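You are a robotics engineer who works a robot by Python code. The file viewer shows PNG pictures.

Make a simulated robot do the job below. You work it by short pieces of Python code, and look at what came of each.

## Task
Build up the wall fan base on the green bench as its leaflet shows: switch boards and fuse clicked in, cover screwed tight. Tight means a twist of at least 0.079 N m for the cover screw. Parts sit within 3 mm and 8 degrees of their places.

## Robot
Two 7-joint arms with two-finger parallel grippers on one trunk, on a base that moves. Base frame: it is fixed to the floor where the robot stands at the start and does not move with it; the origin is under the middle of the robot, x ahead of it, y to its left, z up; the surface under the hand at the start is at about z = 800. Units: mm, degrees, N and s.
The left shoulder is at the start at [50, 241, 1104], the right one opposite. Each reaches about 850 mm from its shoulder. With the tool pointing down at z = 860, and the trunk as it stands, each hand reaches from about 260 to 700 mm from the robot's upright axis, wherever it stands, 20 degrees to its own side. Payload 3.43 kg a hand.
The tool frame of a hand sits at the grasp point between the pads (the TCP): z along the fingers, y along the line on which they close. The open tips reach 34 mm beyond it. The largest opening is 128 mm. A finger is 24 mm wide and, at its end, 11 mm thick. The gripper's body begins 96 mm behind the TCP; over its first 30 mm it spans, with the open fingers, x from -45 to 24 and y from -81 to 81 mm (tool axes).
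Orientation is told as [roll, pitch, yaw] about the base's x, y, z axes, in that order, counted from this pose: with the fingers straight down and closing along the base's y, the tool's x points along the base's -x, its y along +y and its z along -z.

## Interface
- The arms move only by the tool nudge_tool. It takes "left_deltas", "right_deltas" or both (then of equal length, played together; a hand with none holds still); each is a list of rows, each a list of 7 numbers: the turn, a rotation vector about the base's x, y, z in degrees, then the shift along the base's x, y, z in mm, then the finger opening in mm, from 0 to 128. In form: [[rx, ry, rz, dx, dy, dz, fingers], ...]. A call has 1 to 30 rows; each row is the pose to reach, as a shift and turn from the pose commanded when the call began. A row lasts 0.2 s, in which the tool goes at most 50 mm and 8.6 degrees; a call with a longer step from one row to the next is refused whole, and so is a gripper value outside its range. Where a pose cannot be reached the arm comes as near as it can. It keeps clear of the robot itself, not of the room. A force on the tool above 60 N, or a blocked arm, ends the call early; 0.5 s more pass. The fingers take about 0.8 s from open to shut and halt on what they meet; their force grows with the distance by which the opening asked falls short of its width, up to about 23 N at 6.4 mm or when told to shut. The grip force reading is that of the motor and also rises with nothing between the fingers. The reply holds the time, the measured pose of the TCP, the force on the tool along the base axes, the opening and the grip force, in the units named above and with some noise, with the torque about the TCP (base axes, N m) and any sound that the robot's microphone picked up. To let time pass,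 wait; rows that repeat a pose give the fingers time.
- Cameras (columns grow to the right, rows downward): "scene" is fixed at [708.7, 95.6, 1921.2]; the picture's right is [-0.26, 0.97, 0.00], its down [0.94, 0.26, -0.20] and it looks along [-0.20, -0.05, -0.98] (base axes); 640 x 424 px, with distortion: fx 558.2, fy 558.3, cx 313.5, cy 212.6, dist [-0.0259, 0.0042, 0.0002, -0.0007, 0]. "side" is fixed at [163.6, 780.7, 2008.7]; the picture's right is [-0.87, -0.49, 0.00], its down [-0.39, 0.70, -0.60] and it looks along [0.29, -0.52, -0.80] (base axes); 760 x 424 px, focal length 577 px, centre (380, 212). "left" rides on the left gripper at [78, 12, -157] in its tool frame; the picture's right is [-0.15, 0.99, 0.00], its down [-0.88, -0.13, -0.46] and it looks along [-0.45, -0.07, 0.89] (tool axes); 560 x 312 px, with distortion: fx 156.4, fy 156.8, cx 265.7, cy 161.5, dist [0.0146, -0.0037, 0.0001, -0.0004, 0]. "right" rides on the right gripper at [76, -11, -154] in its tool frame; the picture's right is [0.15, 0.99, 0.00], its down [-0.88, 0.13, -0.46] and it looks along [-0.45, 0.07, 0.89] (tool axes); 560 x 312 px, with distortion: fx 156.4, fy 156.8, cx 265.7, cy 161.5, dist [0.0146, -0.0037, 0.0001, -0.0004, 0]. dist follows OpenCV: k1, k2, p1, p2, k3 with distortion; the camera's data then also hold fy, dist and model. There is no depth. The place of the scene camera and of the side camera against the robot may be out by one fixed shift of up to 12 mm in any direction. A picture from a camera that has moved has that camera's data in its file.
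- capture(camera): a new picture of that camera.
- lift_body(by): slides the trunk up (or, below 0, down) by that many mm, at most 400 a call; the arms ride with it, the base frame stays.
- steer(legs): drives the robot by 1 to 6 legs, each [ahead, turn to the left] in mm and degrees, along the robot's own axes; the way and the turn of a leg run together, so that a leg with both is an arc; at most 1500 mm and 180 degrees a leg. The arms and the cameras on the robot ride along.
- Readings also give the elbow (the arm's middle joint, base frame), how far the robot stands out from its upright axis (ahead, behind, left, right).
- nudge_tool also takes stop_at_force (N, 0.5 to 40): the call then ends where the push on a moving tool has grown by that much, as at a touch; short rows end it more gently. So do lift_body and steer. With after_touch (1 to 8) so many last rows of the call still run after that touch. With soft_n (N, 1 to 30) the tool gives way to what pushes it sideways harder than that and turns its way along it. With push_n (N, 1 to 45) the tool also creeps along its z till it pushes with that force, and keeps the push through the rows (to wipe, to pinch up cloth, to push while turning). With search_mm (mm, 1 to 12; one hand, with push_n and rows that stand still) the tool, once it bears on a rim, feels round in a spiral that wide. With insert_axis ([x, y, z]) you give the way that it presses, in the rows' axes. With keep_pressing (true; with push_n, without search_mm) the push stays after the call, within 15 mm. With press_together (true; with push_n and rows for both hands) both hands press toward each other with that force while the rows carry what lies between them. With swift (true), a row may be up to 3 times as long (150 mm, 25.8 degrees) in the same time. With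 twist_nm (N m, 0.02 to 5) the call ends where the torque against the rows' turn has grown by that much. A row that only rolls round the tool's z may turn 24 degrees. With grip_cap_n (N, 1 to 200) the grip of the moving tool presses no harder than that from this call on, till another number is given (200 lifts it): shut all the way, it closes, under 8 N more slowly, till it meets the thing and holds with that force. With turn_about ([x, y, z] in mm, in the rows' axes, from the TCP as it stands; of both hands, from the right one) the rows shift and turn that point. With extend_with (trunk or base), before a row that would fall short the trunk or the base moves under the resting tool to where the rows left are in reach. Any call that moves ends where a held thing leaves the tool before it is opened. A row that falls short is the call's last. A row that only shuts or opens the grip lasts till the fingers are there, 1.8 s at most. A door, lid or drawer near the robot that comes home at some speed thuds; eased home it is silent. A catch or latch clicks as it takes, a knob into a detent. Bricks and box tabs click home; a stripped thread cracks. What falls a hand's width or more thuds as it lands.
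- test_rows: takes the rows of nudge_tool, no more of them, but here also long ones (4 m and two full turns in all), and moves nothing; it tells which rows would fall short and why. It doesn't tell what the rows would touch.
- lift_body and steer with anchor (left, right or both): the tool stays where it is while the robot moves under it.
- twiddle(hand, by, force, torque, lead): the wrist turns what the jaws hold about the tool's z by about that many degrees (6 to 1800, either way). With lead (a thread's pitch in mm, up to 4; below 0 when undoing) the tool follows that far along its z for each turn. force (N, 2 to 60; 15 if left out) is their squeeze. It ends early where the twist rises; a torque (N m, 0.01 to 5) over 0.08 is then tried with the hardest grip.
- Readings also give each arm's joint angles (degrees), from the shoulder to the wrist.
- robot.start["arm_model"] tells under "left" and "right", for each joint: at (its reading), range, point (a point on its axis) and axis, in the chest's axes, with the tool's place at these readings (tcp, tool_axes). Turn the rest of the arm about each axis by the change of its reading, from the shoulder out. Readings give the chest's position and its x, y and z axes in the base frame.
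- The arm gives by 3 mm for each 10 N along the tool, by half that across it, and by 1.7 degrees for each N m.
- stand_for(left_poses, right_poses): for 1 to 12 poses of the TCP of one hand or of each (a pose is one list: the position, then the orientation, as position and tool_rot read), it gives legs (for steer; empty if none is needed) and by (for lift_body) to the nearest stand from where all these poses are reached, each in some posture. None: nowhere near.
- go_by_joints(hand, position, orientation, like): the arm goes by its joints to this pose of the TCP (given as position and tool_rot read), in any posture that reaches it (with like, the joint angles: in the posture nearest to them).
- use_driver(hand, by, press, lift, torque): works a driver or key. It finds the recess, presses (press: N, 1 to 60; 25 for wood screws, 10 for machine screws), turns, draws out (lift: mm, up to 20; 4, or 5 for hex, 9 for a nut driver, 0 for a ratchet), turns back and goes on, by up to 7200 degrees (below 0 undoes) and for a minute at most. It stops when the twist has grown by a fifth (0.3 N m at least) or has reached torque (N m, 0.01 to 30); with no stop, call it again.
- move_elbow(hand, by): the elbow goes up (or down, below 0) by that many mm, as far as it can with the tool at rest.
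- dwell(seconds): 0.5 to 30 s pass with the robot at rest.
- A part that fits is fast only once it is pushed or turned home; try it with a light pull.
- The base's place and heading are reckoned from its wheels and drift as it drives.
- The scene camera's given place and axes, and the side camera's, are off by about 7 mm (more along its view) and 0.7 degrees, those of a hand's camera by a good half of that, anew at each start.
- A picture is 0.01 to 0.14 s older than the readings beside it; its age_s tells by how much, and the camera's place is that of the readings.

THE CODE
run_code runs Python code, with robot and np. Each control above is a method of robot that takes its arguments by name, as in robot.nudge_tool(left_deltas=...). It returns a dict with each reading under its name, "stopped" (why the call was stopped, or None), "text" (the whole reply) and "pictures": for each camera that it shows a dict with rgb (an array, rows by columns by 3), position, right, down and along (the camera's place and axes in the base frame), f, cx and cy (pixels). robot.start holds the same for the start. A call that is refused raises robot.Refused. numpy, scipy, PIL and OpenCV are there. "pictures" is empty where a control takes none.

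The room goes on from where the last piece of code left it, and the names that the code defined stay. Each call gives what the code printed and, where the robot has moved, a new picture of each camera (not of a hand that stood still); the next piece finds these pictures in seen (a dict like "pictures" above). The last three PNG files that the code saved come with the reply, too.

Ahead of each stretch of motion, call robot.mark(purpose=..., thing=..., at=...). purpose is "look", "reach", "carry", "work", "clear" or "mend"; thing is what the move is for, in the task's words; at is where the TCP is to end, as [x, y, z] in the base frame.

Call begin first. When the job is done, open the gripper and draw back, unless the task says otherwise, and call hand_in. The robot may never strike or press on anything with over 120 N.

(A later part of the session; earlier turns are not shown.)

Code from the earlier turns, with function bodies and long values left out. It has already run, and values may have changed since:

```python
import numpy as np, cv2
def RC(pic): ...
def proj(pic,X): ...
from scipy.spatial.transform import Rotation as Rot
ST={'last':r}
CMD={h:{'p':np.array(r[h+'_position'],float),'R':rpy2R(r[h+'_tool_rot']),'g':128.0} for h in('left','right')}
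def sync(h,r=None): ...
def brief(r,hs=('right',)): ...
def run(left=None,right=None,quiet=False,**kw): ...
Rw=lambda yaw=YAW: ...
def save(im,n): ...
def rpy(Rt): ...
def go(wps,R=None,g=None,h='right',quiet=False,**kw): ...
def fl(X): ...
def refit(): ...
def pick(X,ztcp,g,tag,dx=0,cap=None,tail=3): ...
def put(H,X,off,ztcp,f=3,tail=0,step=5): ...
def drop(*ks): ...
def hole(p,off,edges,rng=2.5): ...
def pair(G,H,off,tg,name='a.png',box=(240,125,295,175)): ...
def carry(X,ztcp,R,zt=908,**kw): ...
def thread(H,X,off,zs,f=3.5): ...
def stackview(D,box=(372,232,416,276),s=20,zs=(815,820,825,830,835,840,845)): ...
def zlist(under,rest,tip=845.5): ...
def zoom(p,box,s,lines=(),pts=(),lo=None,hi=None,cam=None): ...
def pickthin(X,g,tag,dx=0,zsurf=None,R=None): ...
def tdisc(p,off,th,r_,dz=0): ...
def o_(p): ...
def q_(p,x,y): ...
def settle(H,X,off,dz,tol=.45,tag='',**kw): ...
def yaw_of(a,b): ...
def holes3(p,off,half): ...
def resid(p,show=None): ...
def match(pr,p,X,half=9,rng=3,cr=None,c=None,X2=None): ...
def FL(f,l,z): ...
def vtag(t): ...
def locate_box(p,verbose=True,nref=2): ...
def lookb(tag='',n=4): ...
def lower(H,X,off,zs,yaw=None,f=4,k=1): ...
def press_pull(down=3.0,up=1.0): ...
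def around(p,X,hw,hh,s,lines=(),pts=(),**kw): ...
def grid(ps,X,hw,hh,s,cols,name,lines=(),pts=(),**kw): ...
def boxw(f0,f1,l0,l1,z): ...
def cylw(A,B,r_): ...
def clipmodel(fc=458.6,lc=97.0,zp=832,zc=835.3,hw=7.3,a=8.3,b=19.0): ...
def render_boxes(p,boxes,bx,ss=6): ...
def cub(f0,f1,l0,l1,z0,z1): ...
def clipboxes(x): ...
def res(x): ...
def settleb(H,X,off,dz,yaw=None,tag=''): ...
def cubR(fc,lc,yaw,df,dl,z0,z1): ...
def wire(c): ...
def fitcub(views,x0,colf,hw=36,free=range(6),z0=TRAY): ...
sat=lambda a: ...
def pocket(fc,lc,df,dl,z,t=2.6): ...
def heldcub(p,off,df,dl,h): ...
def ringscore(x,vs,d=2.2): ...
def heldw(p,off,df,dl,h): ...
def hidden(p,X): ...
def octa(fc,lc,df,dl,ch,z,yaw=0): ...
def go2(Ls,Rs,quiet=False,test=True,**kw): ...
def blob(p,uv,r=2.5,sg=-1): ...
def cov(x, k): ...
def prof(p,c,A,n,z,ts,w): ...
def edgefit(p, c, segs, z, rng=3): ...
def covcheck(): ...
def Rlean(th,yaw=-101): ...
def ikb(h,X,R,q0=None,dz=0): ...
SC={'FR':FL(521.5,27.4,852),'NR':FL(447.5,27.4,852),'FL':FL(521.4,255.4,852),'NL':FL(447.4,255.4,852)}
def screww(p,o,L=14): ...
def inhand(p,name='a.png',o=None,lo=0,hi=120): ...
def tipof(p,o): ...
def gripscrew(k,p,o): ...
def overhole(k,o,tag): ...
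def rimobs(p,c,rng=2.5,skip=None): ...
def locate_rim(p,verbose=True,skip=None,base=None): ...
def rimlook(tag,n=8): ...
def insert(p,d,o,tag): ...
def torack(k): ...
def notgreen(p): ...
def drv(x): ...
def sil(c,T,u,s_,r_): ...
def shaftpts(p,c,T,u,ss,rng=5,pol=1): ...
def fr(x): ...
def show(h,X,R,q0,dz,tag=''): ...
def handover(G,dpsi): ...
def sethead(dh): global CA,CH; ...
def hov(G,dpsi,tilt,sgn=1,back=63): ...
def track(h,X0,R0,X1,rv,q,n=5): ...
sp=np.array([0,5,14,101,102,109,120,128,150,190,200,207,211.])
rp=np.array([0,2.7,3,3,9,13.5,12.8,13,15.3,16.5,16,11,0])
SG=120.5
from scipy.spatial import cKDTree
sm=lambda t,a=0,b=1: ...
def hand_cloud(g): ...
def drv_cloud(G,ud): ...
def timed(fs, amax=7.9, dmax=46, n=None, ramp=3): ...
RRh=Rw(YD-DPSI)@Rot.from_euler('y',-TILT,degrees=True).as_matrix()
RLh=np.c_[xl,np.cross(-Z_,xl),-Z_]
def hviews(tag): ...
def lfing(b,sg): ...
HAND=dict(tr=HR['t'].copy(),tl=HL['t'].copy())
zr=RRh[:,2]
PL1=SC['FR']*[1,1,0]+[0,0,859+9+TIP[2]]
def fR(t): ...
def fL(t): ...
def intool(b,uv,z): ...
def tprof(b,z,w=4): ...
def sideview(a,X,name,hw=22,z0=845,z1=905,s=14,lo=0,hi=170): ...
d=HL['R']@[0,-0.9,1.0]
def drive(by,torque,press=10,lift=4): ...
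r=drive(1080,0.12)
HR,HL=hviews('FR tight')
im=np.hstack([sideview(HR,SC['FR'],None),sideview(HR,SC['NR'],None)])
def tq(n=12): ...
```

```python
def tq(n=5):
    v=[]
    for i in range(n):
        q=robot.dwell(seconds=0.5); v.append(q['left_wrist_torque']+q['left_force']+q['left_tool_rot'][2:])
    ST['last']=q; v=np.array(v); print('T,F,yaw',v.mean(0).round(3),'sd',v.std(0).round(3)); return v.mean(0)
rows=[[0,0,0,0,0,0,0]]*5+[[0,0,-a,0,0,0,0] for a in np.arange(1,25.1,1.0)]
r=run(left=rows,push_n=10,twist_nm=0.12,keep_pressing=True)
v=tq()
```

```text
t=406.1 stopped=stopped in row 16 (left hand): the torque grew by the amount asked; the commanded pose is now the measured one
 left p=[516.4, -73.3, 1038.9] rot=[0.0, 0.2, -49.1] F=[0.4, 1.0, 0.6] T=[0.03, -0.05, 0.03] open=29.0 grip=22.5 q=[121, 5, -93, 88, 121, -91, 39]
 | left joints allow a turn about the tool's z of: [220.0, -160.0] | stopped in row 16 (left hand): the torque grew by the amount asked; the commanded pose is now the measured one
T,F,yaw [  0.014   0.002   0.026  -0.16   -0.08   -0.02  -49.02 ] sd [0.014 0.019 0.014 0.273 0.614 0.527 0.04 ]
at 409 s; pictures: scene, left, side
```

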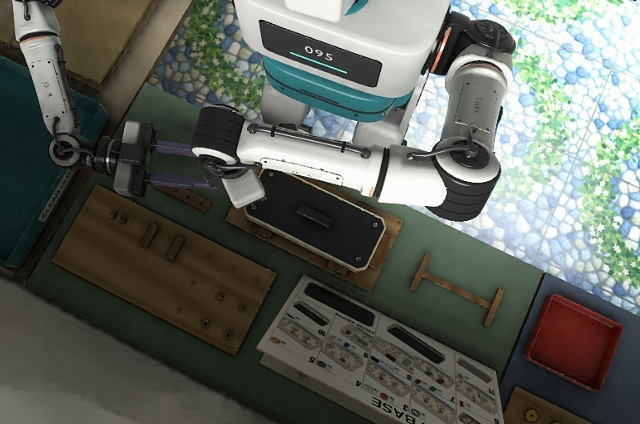

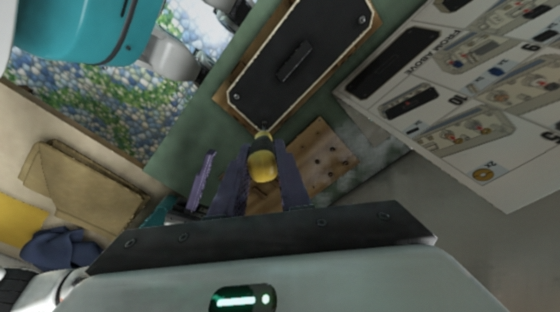

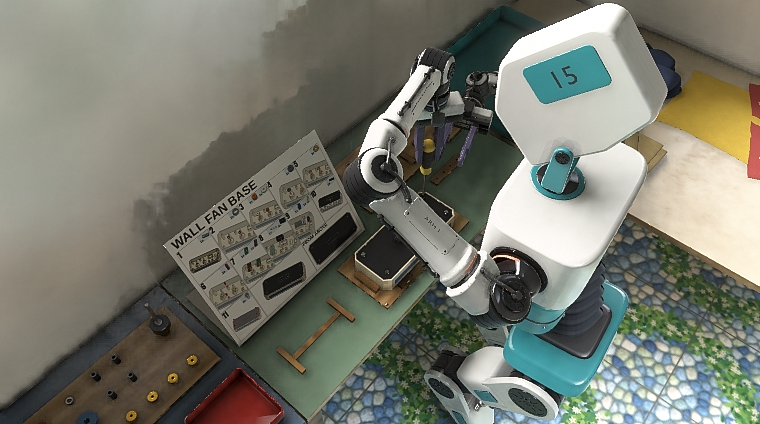

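```python
HR,HL=hviews('FR engaged'); uvh=blob(HL,proj(HL['cam'],HL['t']+HL['R']@[1.5,1.2,182]),2.6,1); print('engaged head',intool(HL,uvh,181).round(2))
print([(z,tprof(HL,z)) for z in(145,155,165)])
def toscrew(k,yaw=None):
    sync('left'); c=CMD['left']; yw=rpy(c['R'])[2] if yaw is None else yaw; Rn=Rw(yw)
    tg=SC[k]*[1,1,0]+FL(-.5,0,1050.5)-Rn@[0.5,1.2,0]
    robot.mark(purpose='reach',thing='cover screw',at=tg.round(1).tolist())
    go([c['p']*[1,1,0]+[0,0,1072],tg*[1,1,0]+[0,0,1072],tg],Rn,0,h='left',v=200,blend=14,rspan=(.2,.85))
    return aim(k)
def aim(k):
    a,b=hviews('over '+k); zt=b['t'][2]-858.5
    uvh=blob(b,proj(b['cam'],SC[k]+[0,0,6.5]),2.6,1); o=intool(b,uvh,zt); print('head in left tool',o.round(2),[(z,tprof(b,z)) for z in(150,165)],fl(b['t']).round(1))
    A=sideview(a,SC[k],None,s=12); B=around(b,b['t']+b['R']@[0,0,185],20,20,18,[],[],lo=5,hi=110)[0]
    cv2.drawMarker(B,tuple(((uvh+.5-(proj(b['cam'],b['t']+b['R']@[0,0,185]).astype(int)-20))*18).astype(int)),(0,255,0),cv2.MARKER_CROSS,12,1)
    save(np.hstack([A,B]),'a.png'); return a,b,o
HR,HL,o=toscrew('NL')
```

```text
engaged head [  2.52   1.01 181.  ]
[(145, (np.float64(-3.6), 55, 22)), (155, (np.float64(-1.95), 37, 21)), (165, (np.float64(-2.85), 29, 20))]
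rows 11 leaflet clearance 147.6
t=411.2 stopped=None
 left p=[488.5, 165.7, 1049.4] rot=[-0.1, 0.3, -49.1] F=[-0.4, 0.9, -0.4] T=[-0.02, -0.03, 0.02] open=29.0 grip=23.0 q=[124, 50, -90, 121, 123, -101, 31]
 | left joints allow a turn about the tool's z of: [210.0, -160.0]
head in left tool [  0.94   2.01 190.33] [(150, (np.float64(-0.5), 63, 28)), (165, (np.float64(0.09), 52, 27))] [ 447.8  254.2 1048.8]
right in picture = [ 0.96  0.27 -0.  ]
at 411 s; pictures: scene, left, side, a.png
```

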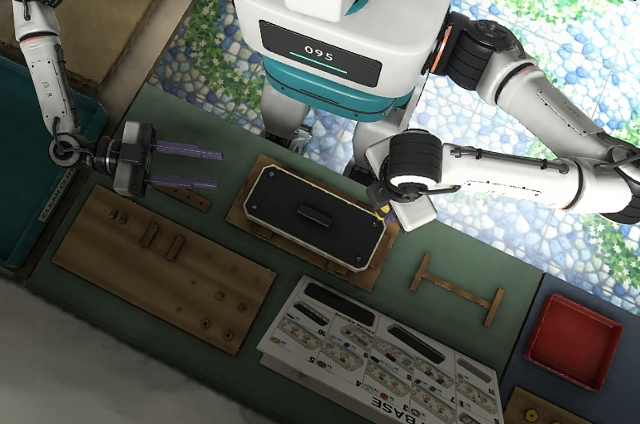

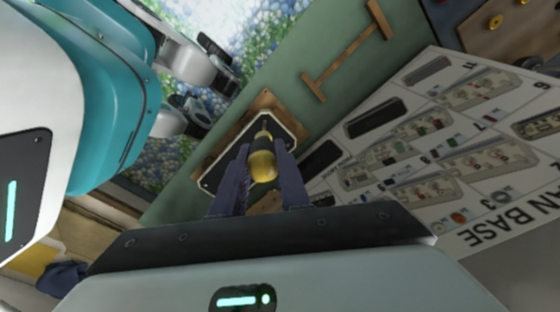

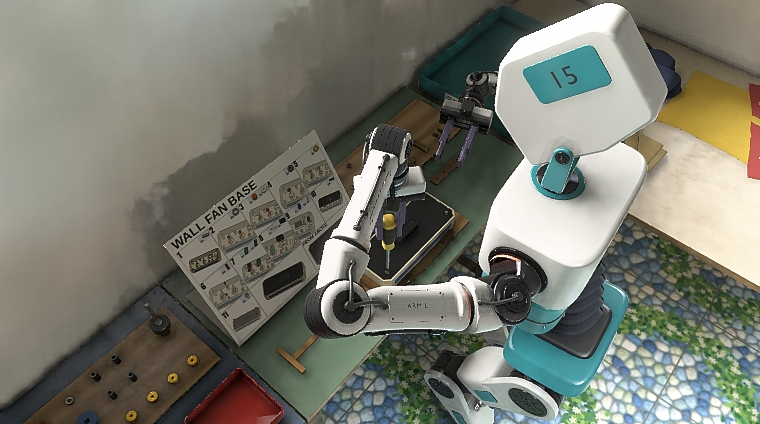

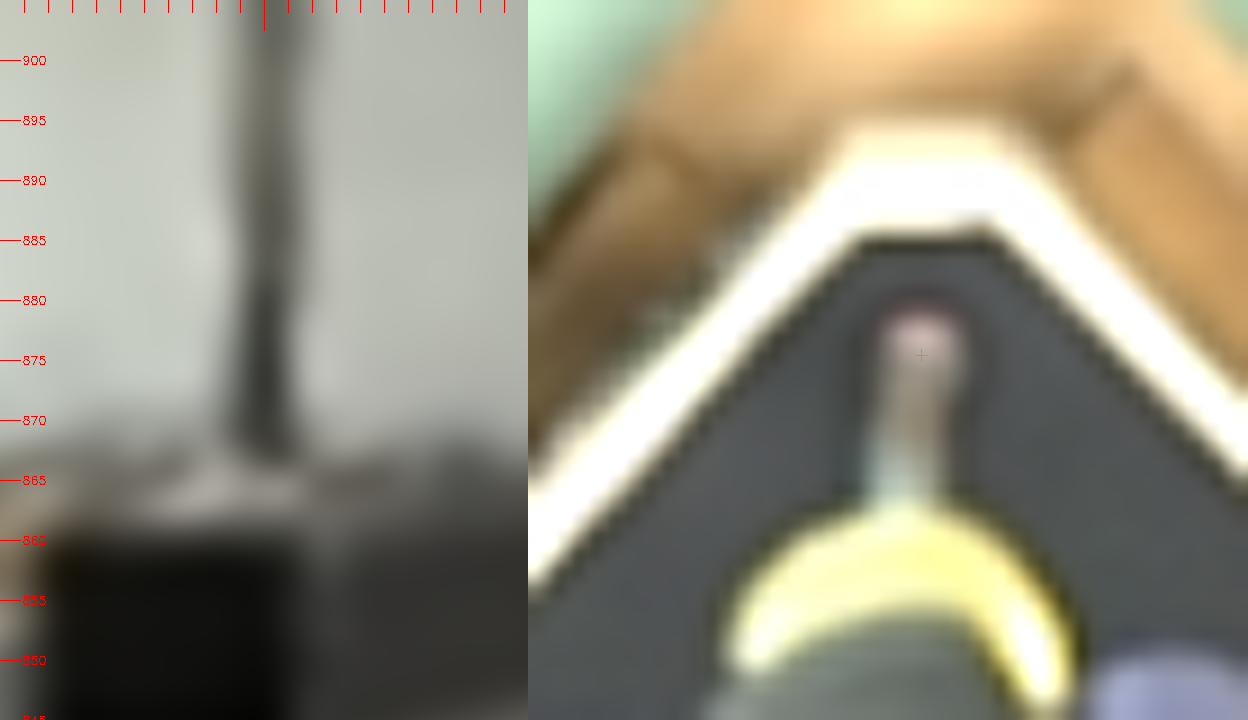

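```python
def leftrim(b):
    def skip(A):
        u_=proj(b['cam'],A); return u_[1]>188 or (u_[1]>126 and abs(u_[0]-262)<22+(u_[1]-126)*.65)
    q=dict(b); c0=b['cam']; locate_rim(q,verbose=False,skip=skip,base=c0)
    # move the tool with the camera
    Rd=RC(q['cam']).T@RC(c0); q['R']=Rd@b['R']; q['t']=q['cam']['position']+Rd@(b['t']-c0['position']); print('left by rim',fl(q['t']).round(2),rpy(q['R']).round(2),'read',fl(b['t']).round(1)); return q
HEAD={'FR':FL(521.1,26.8,0),'NL':FL(446.8,255.9,0),'FL':FL(520.6,255.8,0),'NR':FL(446.9,26.8,0)}
for tg,k,z in(('over FR L','FR',858.8),('FR 720 L','FR',856.5),('FR tight L','FR',854.5),('FR engaged L','FR',854.5),('over NL L','NL',858.8)):
    q=leftrim(vtag(tg)); print(tg,(q['R'].T@(HEAD[k]+[0,0,z]-q['t'])).round(2))
```

```text
left by rim [ 520.55   27.75 1051.86] [  -0.01    0.03 -170.46] read [ 521.5   26.7 1052.4]
over FR L [  0.07   1.12 193.06]
left by rim [ 519.95   27.35 1042.01] [ -0.12   0.45 159.42] read [ 521.3   28.5 1040.9]
FR 720 L [ -0.24   0.73 185.51]
left by rim [ 522.03   25.91 1035.71] [  0.03   0.21 -39.71] read [ 522.    26.8 1038.7]
FR tight L [  0.58   0.25 181.22]
left by rim [ 521.86   25.57 1035.73] [  0.04   0.26 -48.83] read [ 521.3   26.6 1038.1]
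FR engaged L [  0.53   0.38 181.23]
left by rim [ 446.5   254.69 1046.81] [  0.     0.37 -48.78] read [ 447.8  254.2 1048.8]
over NL L [ -0.71   1.12 188.01]
at 411 s; pictures: none, as the robot has not moved
```

```python
d=HL['R']@[-0.9,0.9,-0.5]
run(left=[[0,0,0,*d,0]],quiet=True)
robot.mark(purpose='work',thing='cover screw',at=(SC['NL']*[1,1,0]+[0,0,1038]).round(1).tolist())
r=drive(1800,0.13)
```

```text
t=470.7 stopped=None
 left p=[487.1, 166.3, 1045.0] rot=[-0.1, 0.1, 143.1] F=[0.3, -0.1, -1.6] T=[-0.01, -0.01, -0.02] open=29.0 grip=22.8 q=[101, 47, -63, 122, 116, -114, -128]
 | turned: 928.0
at 471 s; pictures: scene, left, side
```

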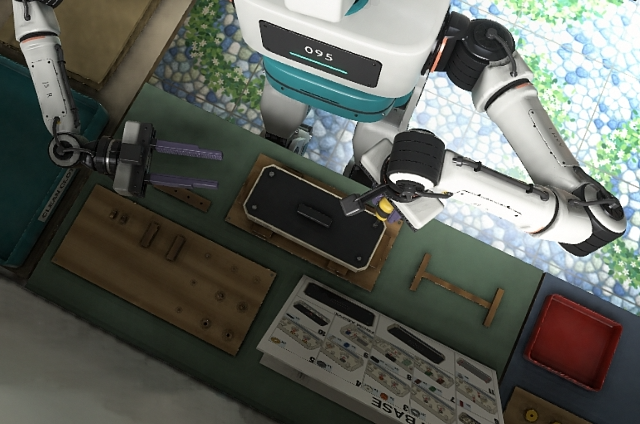

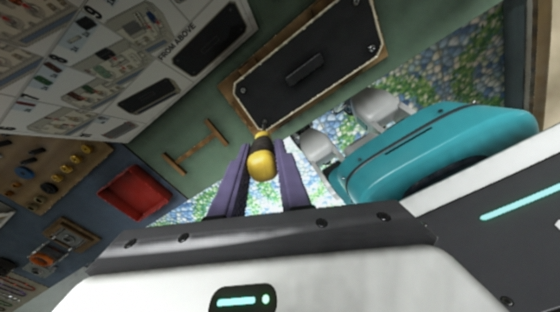

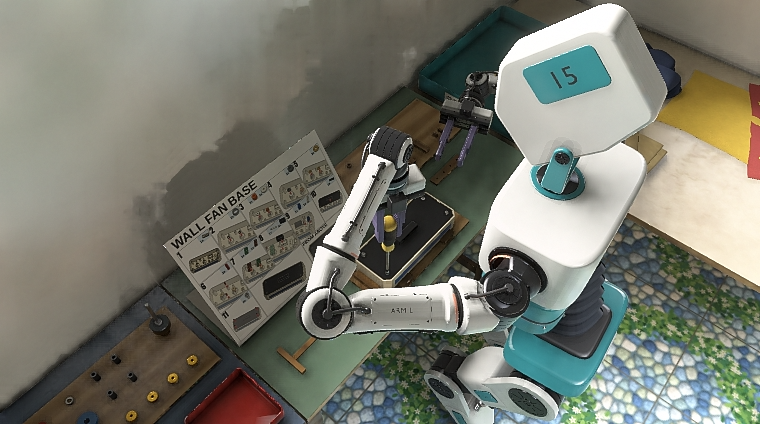

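```python
r=drive(1080,0.13)
HR,HL=hviews('NL tight'); q=leftrim(HL); print((q['R'].T@(HEAD['NL']+[0,0,854.5]-q['t'])).round(2))
```

```text
t=503.2 stopped=the twist has grown
 left p=[488.0, 164.3, 1039.3] rot=[0.2, 0.1, 51.3] F=[1.2, -0.3, 0.5] T=[0.02, 0.03, -0.02] open=29.0 grip=23.0 q=[142, 48, -112, 122, 128, -89, 124]
 | turned: 553.0 | stopped: the twist has grown
left by rim [ 447.76  253.41 1037.44] [ 0.24  0.1  51.9 ] read [ 449.6  256.2 1038.6]
[ -2.11   1.21 182.95]
at 503 s; pictures: scene, left, side
```

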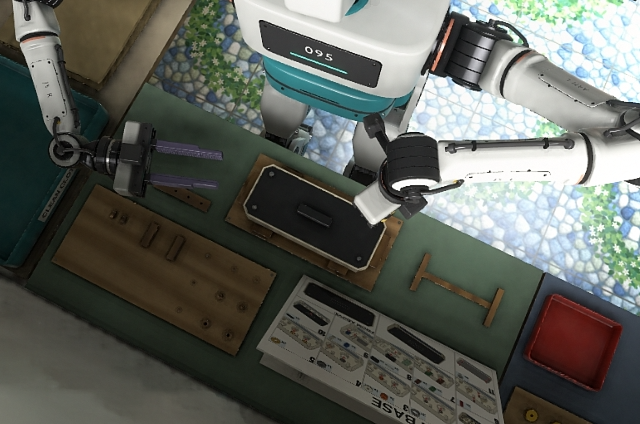

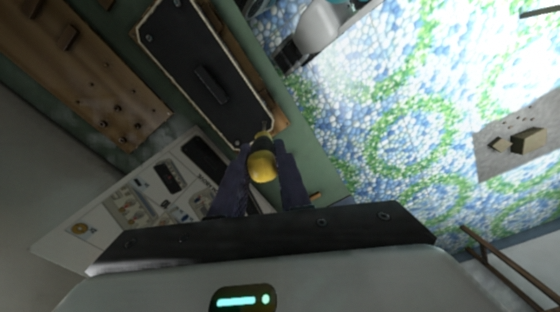

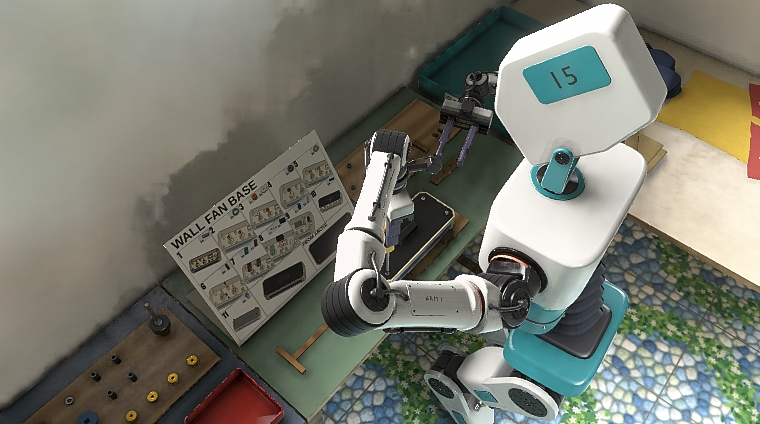

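```python
uvh=blob(HL,proj(HL['cam'],HL['t']+HL['R']@[1.5,1.2,182]),2.6,1); print('engaged head',intool(HL,uvh,181).round(2),[(z,tprof(HL,z)) for z in(145,155,165)])
HR,HL,o=toscrew('FL')
q=leftrim(HL); print((q['R'].T@(HEAD['FL']+[0,0,858.8]-q['t'])).round(2), fl(HL['R'][:,0]),fl(HL['R'][:,1]))
```

```text
engaged head [ -0.08   0.64 181.  ] [(145, (np.float64(0.87), 53, 25)), (155, (np.float64(1.06), 47, 24)), (165, (np.float64(1.07), 42, 24))]
rows 5 leaflet clearance 148.4
t=504.6 stopped=None
 left p=[563.1, 153.1, 1049.9] rot=[0.2, 0.1, 51.3] F=[0.4, 0.4, -0.6] T=[0.01, -0.01, -0.01] open=29.0 grip=22.8 q=[137, 40, -114, 106, 126, -90, 115]
 | left joints allow a turn about the tool's z of: [300.0, -70.0]
head in left tool [  3.56   1.02 190.51] [(150, (np.float64(-2.75), 69, 30)), (165, (np.float64(-2.47), 43, 20))] [ 523.2  256.  1049. ]
right in picture = [0.99 0.13 0.  ]
left by rim [ 522.87  258.23 1046.7 ] [ 0.16  0.13 51.58] read [ 523.2  256.  1049. ]
[  2.79   0.39 187.91] [-0.46454147 -0.88554944  0.00185062] [-0.8855451   0.46454503  0.00279237]
at 505 s; pictures: scene, left, side, a.png
```

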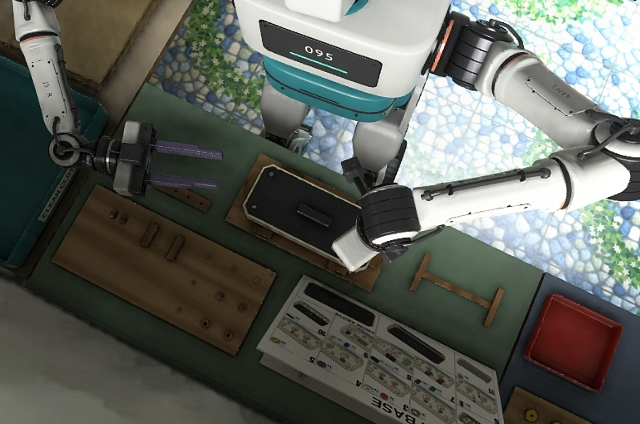

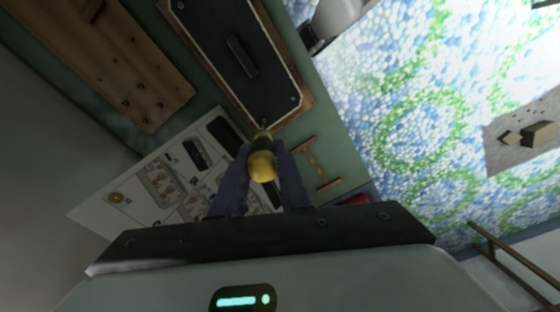

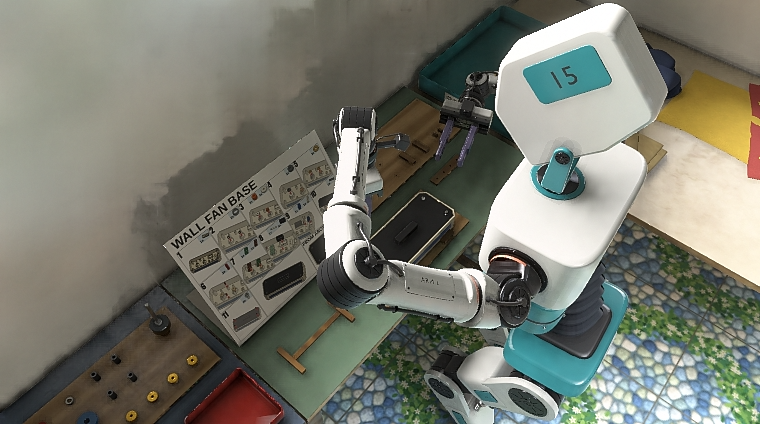

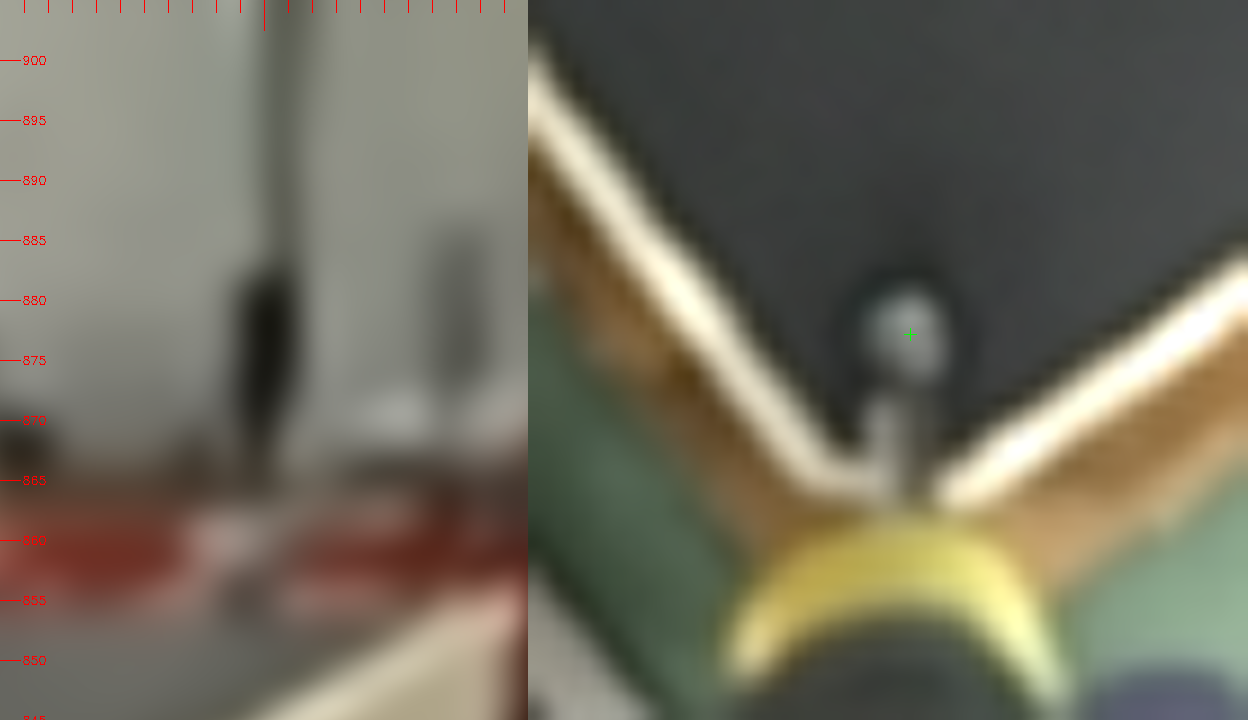

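```python
d=FL(-1.6,-1.9,0.3)
run(left=[[0,0,0,*d,0]],quiet=True)
HR,HL,o=aim('FL')
```

```text
head in left tool [  1.05  -0.28 192.46] [(150, (np.float64(-6.61), 63, 23)), (165, (np.float64(-2.03), 42, 19))] [ 523.5  255.3 1051. ]
right in picture = [0.99 0.13 0.  ]
at 505 s; pictures: scene, side, a.png
```

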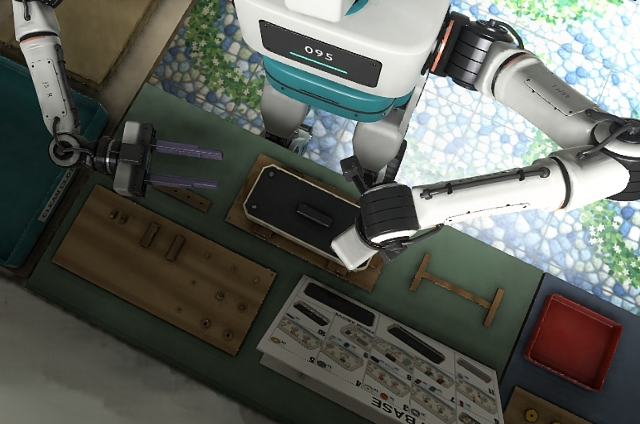

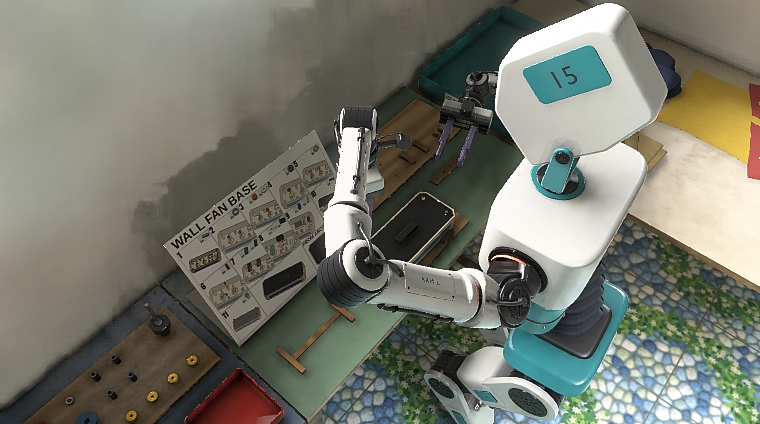

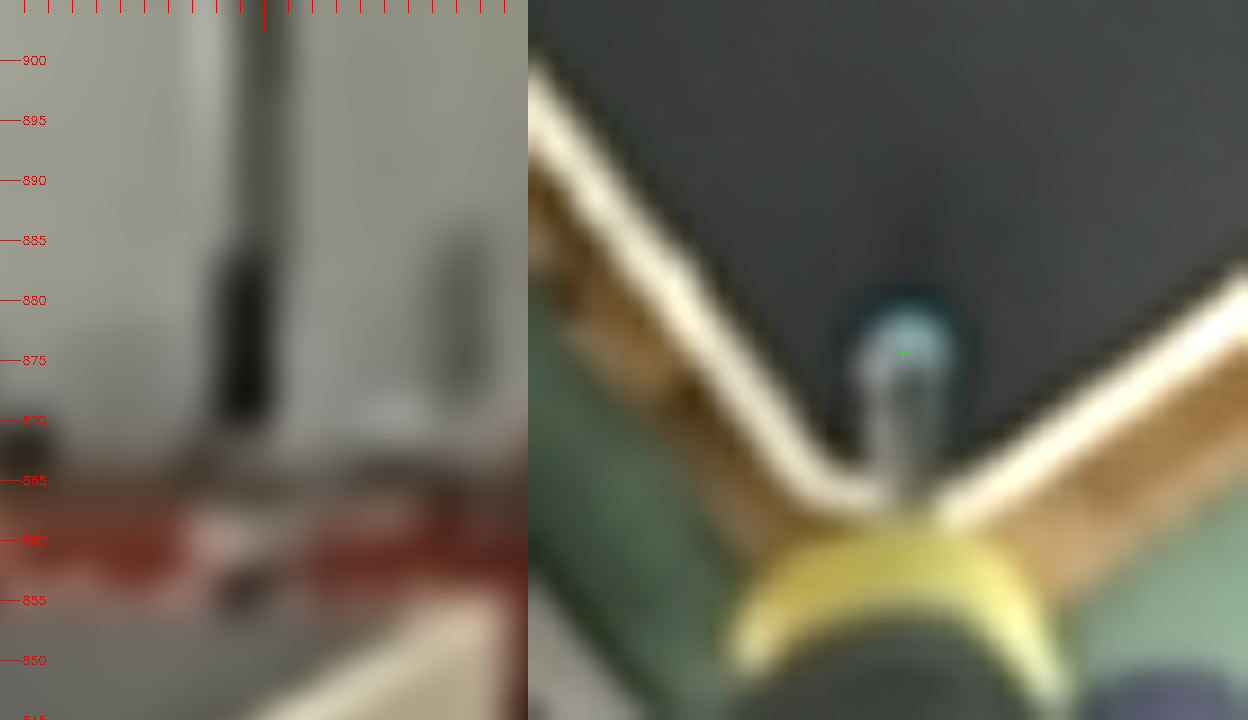

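```python
robot.mark(purpose='work',thing='cover screw',at=(SC['FL']*[1,1,0]+[0,0,1038]).round(1).tolist())
r=drive(1800,0.13)
print([l for l in r['text'].split('\n')][-3:])
if r['stopped'] is None and r['text'].strip().split('\n')[-1].startswith('turned') and r['turned']>500:
    r=drive(1080,0.13)
```

```text
t=565.7 stopped=None
 left p=[559.5, 152.2, 1044.2] rot=[-0.1, 0.4, 156.1] F=[-0.1, 0.3, -0.8] T=[0.04, 0.0, -0.01] open=29.0 grip=23.5 q=[105, 43, -74, 107, 110, -111, -128]
 | turned: 1008.0
['chest position: [149.0, 10.8, 1097.4]', 'chest axes: [[0.9948, -0.1018, 0.0], [0.1018, 0.9948, -0.0001], [0.0, 0.0001, 1.0]]', 'turned: 1008.0']
t=588.2 stopped=the twist has grown
 left p=[559.6, 153.0, 1037.1] rot=[0.4, 0.3, -132.1] F=[0.4, -0.3, -0.8] T=[-0.02, 0.01, 0.01] open=29.0 grip=22.7 q=[110, 44, -82, 109, 111, -106, -58]
 | turned: 454.0 | stopped: the twist has grown
at 588 s; pictures: scene, left, side
```

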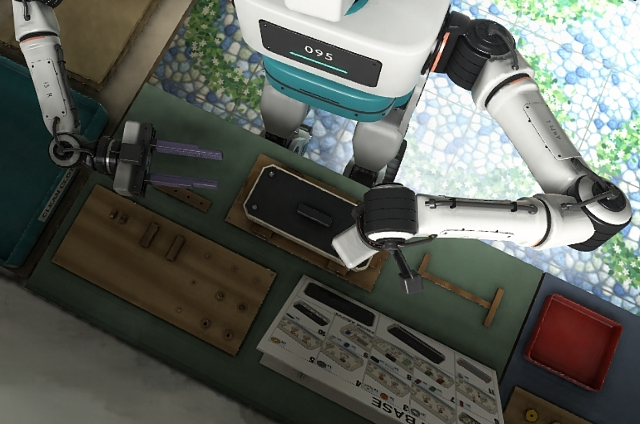

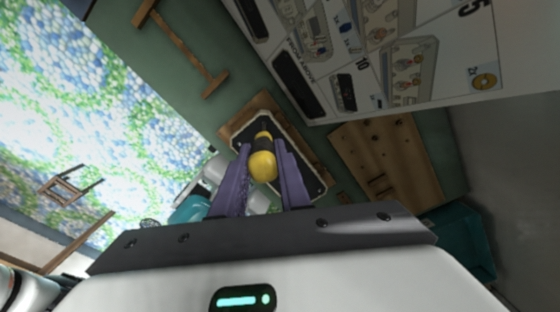

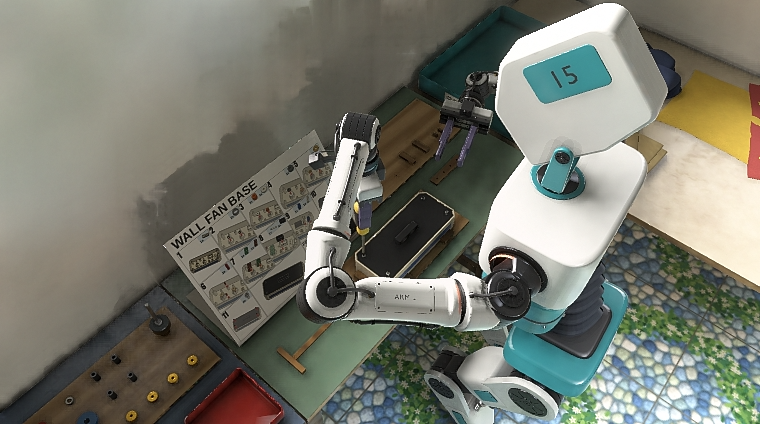

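```python
HR,HL,o=toscrew('NR')
q=leftrim(HL); print((q['R'].T@(HEAD['NR']+[0,0,858.8]-q['t'])).round(2), fl(HL['R'][:,0]),fl(HL['R'][:,1]))
```

```text
rows 11 leaflet clearance 146.6
t=590.8 stopped=None
 left p=[443.7, -59.1, 1049.5] rot=[0.0, -0.1, -132.1] F=[0.0, 0.5, -1.3] T=[0.0, 0.02, 0.01] open=29.0 grip=23.4 q=[120, 7, -84, 101, 122, -93, -30]
 | left joints allow a turn about the tool's z of: [150.0, -230.0]
head in left tool [  3.82   0.47 190.55] [(150, (np.float64(-7.65), 88, 38)), (165, (np.float64(-6.27), 65, 22))] [ 444.6   27.3 1049. ]
right in picture = [ 0.88  0.47 -0.  ]
left by rim [ 446.22   25.55 1046.76] [  -0.06   -0.23 -132.02] read [ 444.6   27.3 1049. ]
[  2.18   0.14 187.95] [ 0.51691935  0.85602258 -0.00444172] [ 0.8560283  -0.51692799 -0.00099992]
at 591 s; pictures: scene, left, side, a.png
```

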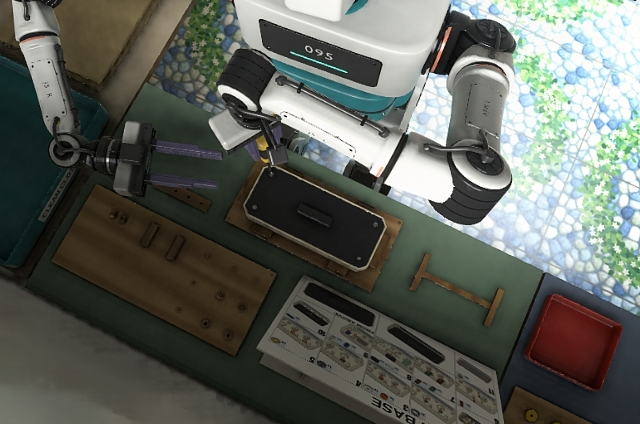

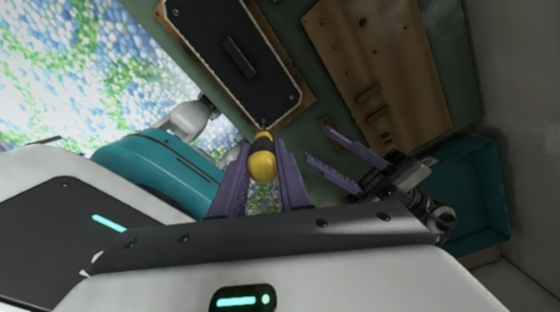

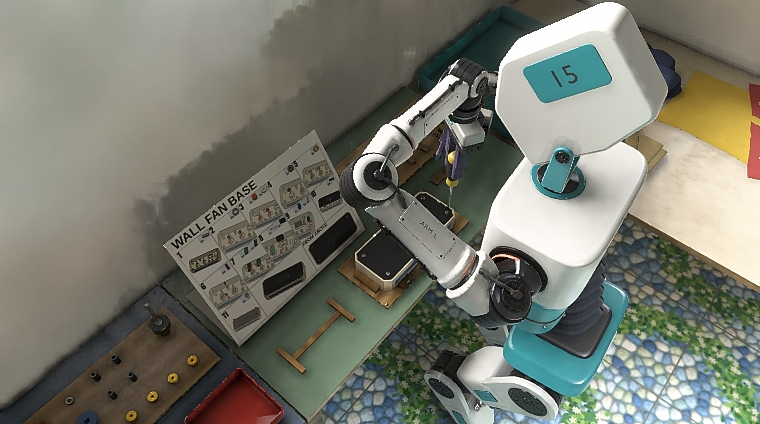

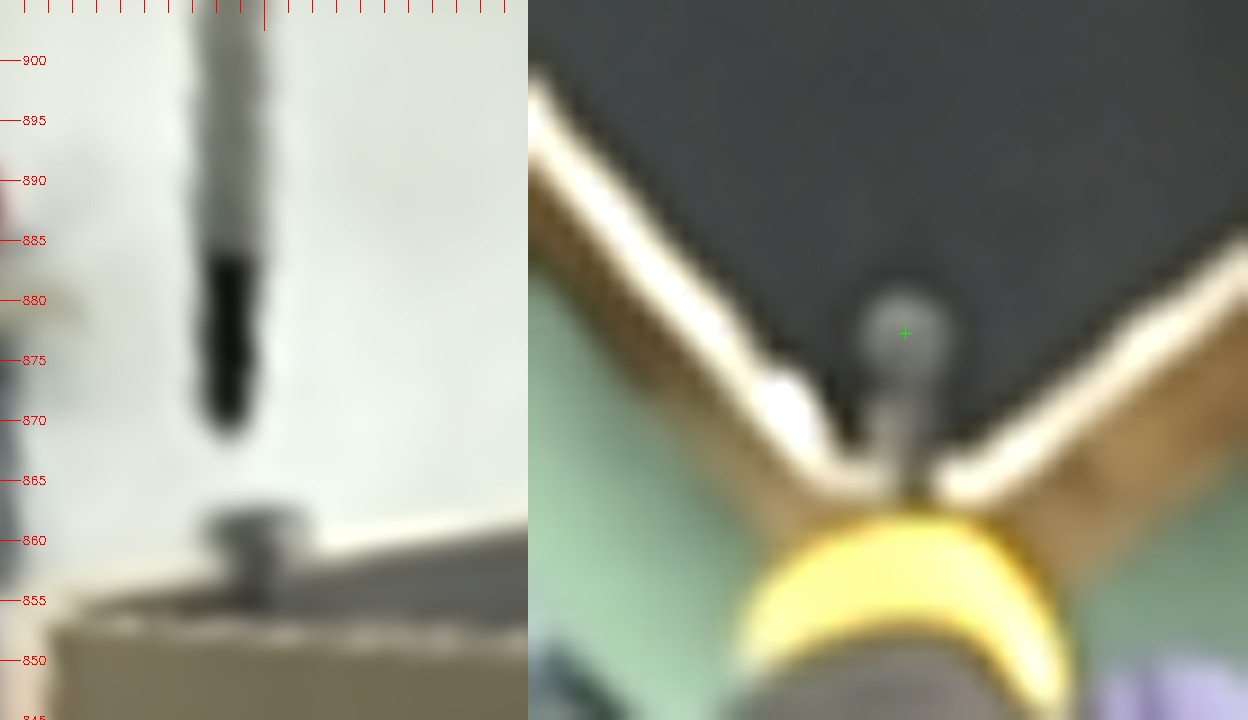

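```python
d=FL(1.4,2.05,0)
run(left=[[0,0,0,*d,0]],quiet=True)
HR,HL,o=aim('NR')
```

```text
head in left tool [  0.75  -0.24 190.97] [(150, (np.float64(-7.82), 86, 25)), (165, (np.float64(-2.0), 39, 22))] [ 447.3   28.8 1049.5]
right in picture = [ 0.88  0.47 -0.  ]
at 591 s; pictures: scene, side, a.png
```

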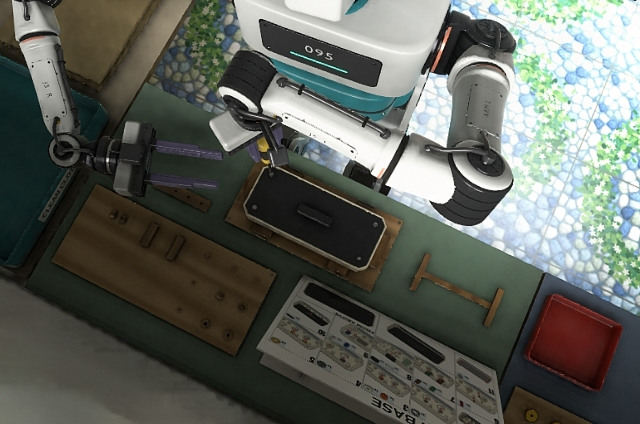

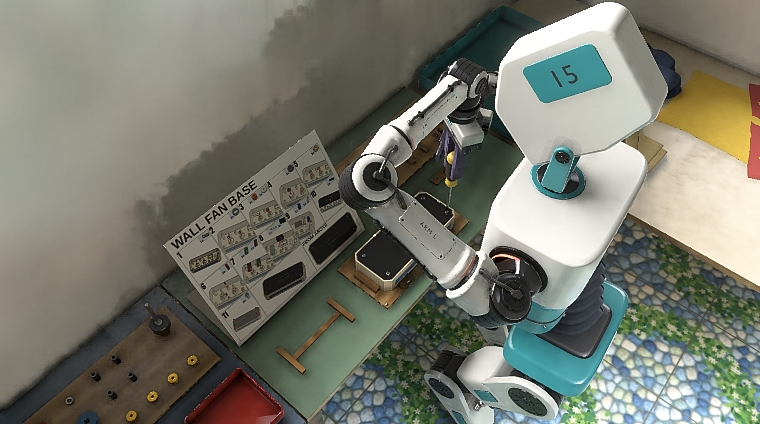

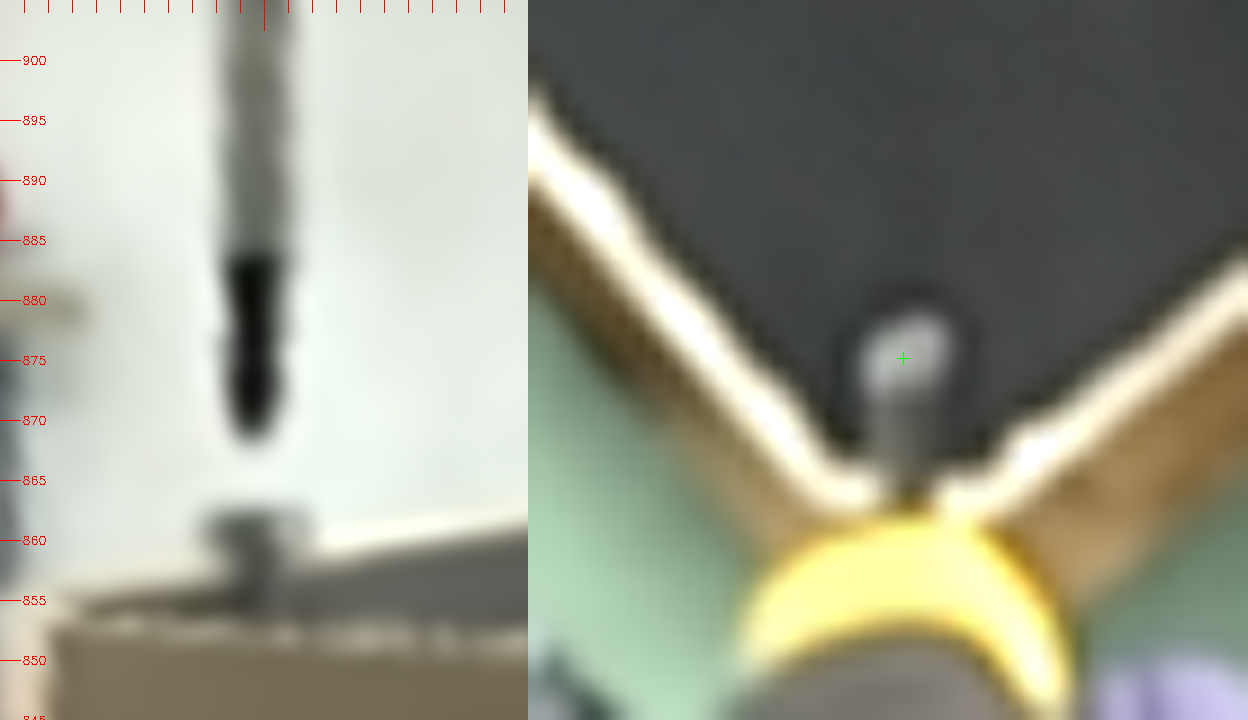

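```python
robot.mark(purpose='work',thing='cover screw',at=(SC['NR']*[1,1,0]+[0,0,1038]).round(1).tolist())
r=drive(1800,0.13)
if r['stopped'] is None and r['text'].strip().split('\n')[-1].startswith('turned') and r['turned']>500:
    r=drive(1080,0.13)
HR,HL=hviews('NR tight')
save(np.hstack([sideview(HR,SC[k],None,s=9) for k in('NR','FR','FL')]),'a.png')
```

```text
t=644.8 stopped=None
 left p=[444.2, -60.8, 1045.3] rot=[-0.1, 0.1, 122.6] F=[0.5, -0.1, -1.0] T=[0.0, -0.04, -0.02] open=29.0 grip=23.3 q=[100, 2, -65, 102, 105, -112, -126]
 | turned: 766.0
t=678.8 stopped=the twist has grown
 left p=[442.7, -58.6, 1035.6] rot=[0.0, 1.5, -129.9] F=[0.0, 0.6, -0.2] T=[-0.03, -0.02, 0.03] open=29.0 grip=23.3 q=[111, 5, -77, 102, 113, -101, -22]
 | turned: 702.0 | stopped: the twist has grown
right in picture = [ 0.88  0.47 -0.  ]
right in picture = [ 0.97  0.23 -0.  ]
right in picture = [0.99 0.13 0.  ]
at 679 s; pictures: scene, left, side, a.png
```

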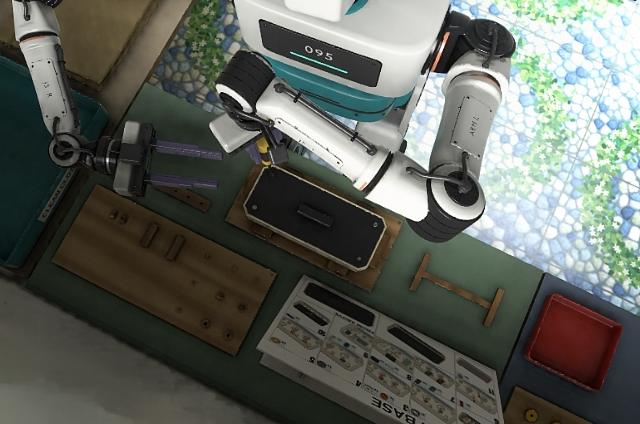

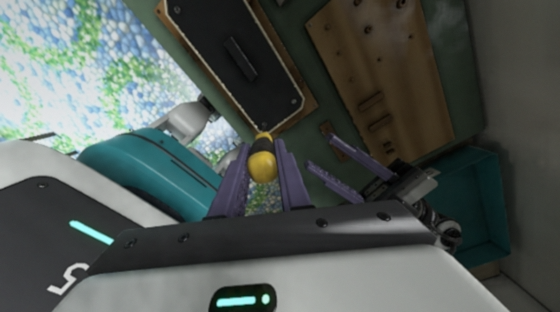

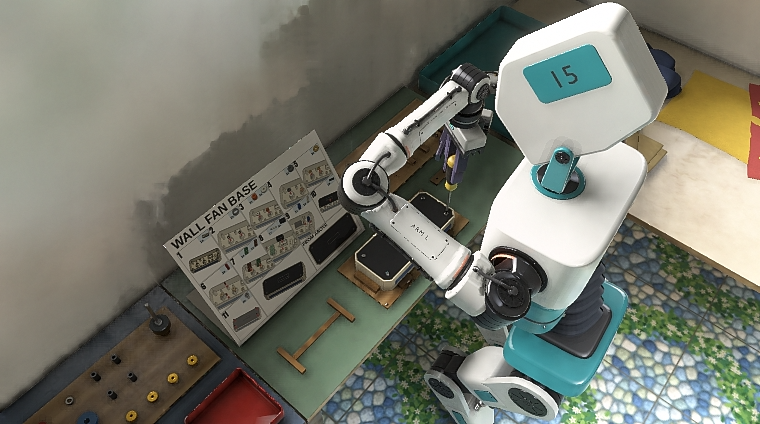

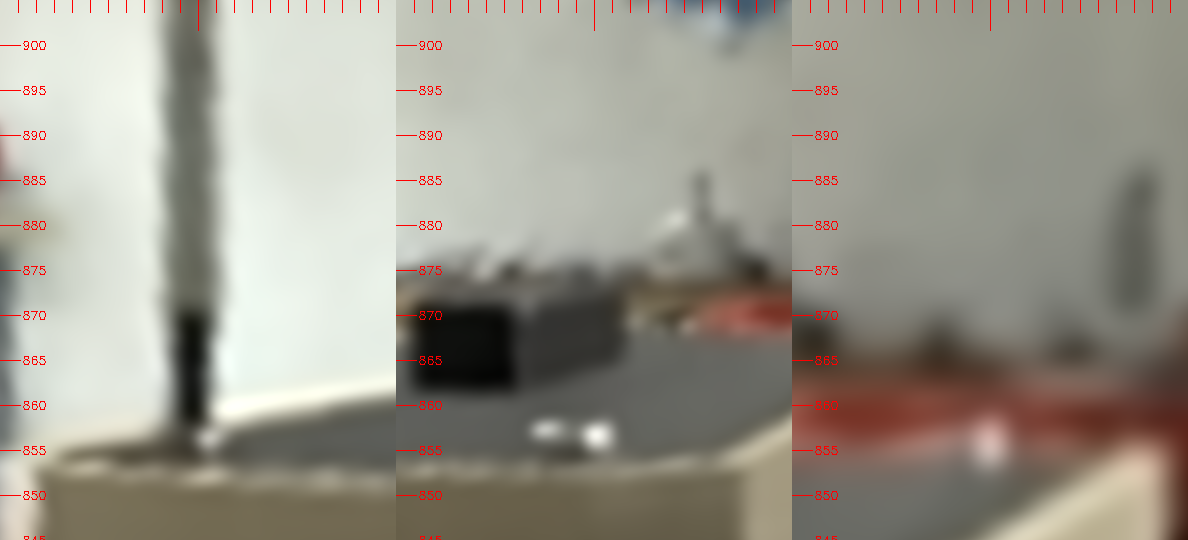

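```python
sync('left'); PL0=CMD['left']['p'].copy(); RL0=CMD['left']['R'].copy(); PL1=HAND['tl']+[0,0,.8]
rvL=Rot.from_matrix(RLh@RL0.T).as_rotvec()
CMD['right']['p']=HR['t'].copy(); CMD['right']['R']=RRh.copy(); PR0=HR['t'].copy(); PRb=HAND['tr']-zr*40
def fL(t): return PL0+(PL1-PL0)*[sm(t,.2,1),sm(t,.2,1),sm(t,0,.55)],Rot.from_rotvec(rvL*sm(t,.2,1)).as_matrix()@RL0,0
def fR(t): return PR0+(PRb-PR0)*sm(t,.2,1),RRh,44
rows,tt=timed({'right':fR,'left':fL},dmax=24)
out=[]
for t in tt:
    a,b=fR(t),fL(t); A=a[0]+hand_cloud(44)@a[1].T; Dc=drv_cloud(b[0]+b[1][:,2]*62.5,b[1][:,2]); B=b[0]+hand_cloud(29)@b[1].T
    kd=cKDTree(A); out.append((round(kd.query(B)[0].min()),round(kd.query(Dc)[0].min())))
tr=robot.test_rows(left_deltas=rows['left'].tolist(),right_deltas=rows['right'].tolist())['text']; print(out,tr)
robot.mark(purpose='carry',thing='screwdriver',at=PL1.round(1).tolist())
if 'every row' in tr and min(min(o_) for o_ in out)>10: r=run(left=rows['left'],right=rows['right'])
HR,HL=hviews('return')
Gl=HL['t']+HL['R']@[0.3,0.5,62.5]; ul=HL['R'][:,2]; print('collar in right tool',(HR['R'].T@(Gl-HR['t'])).round(2),(HR['R'].T@ul).round(3))
save(zoom(HR,(190,30,350,215),5,lines=sil(HR['cam'],Gl+ul*SG,-ul,sp,rp)),'a.png')
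```

```text
[(67, 68), (74, 70), (79, 69), (75, 62), (64, 52), (51, 41), (37, 35), (28, 32), (22, 28), (18, 26)] every row is in reach
t=681.1 stopped=None
 left p=[492.8, -103.2, 1083.9] rot=[-0.2, -0.2, -171.0] F=[-0.7, 0.4, -0.1] T=[0.02, 0.02, -0.05] open=29.0 grip=23.5 q=[117, -2, -80, 80, 116, -103, -78]
 right p=[502.8, -170.0, 1024.2] rot=[0.5, -85.9, 98.4] F=[-0.6, -0.1, 0.3] T=[-0.01, 0.0, 0.03] open=44.2 grip=0.1 q=[81, 70, -90, 105, -7, 70, 84]
 | left joints allow a turn about the tool's z of: [100.0, -280.0] | right joints allow a turn about the tool's z of: [110.0, -310.0]
collar in right tool [ 0.35 -3.46 66.68] [0.997 0.002 0.073]
at 681 s; pictures: scene, right, left, side, a.png
```

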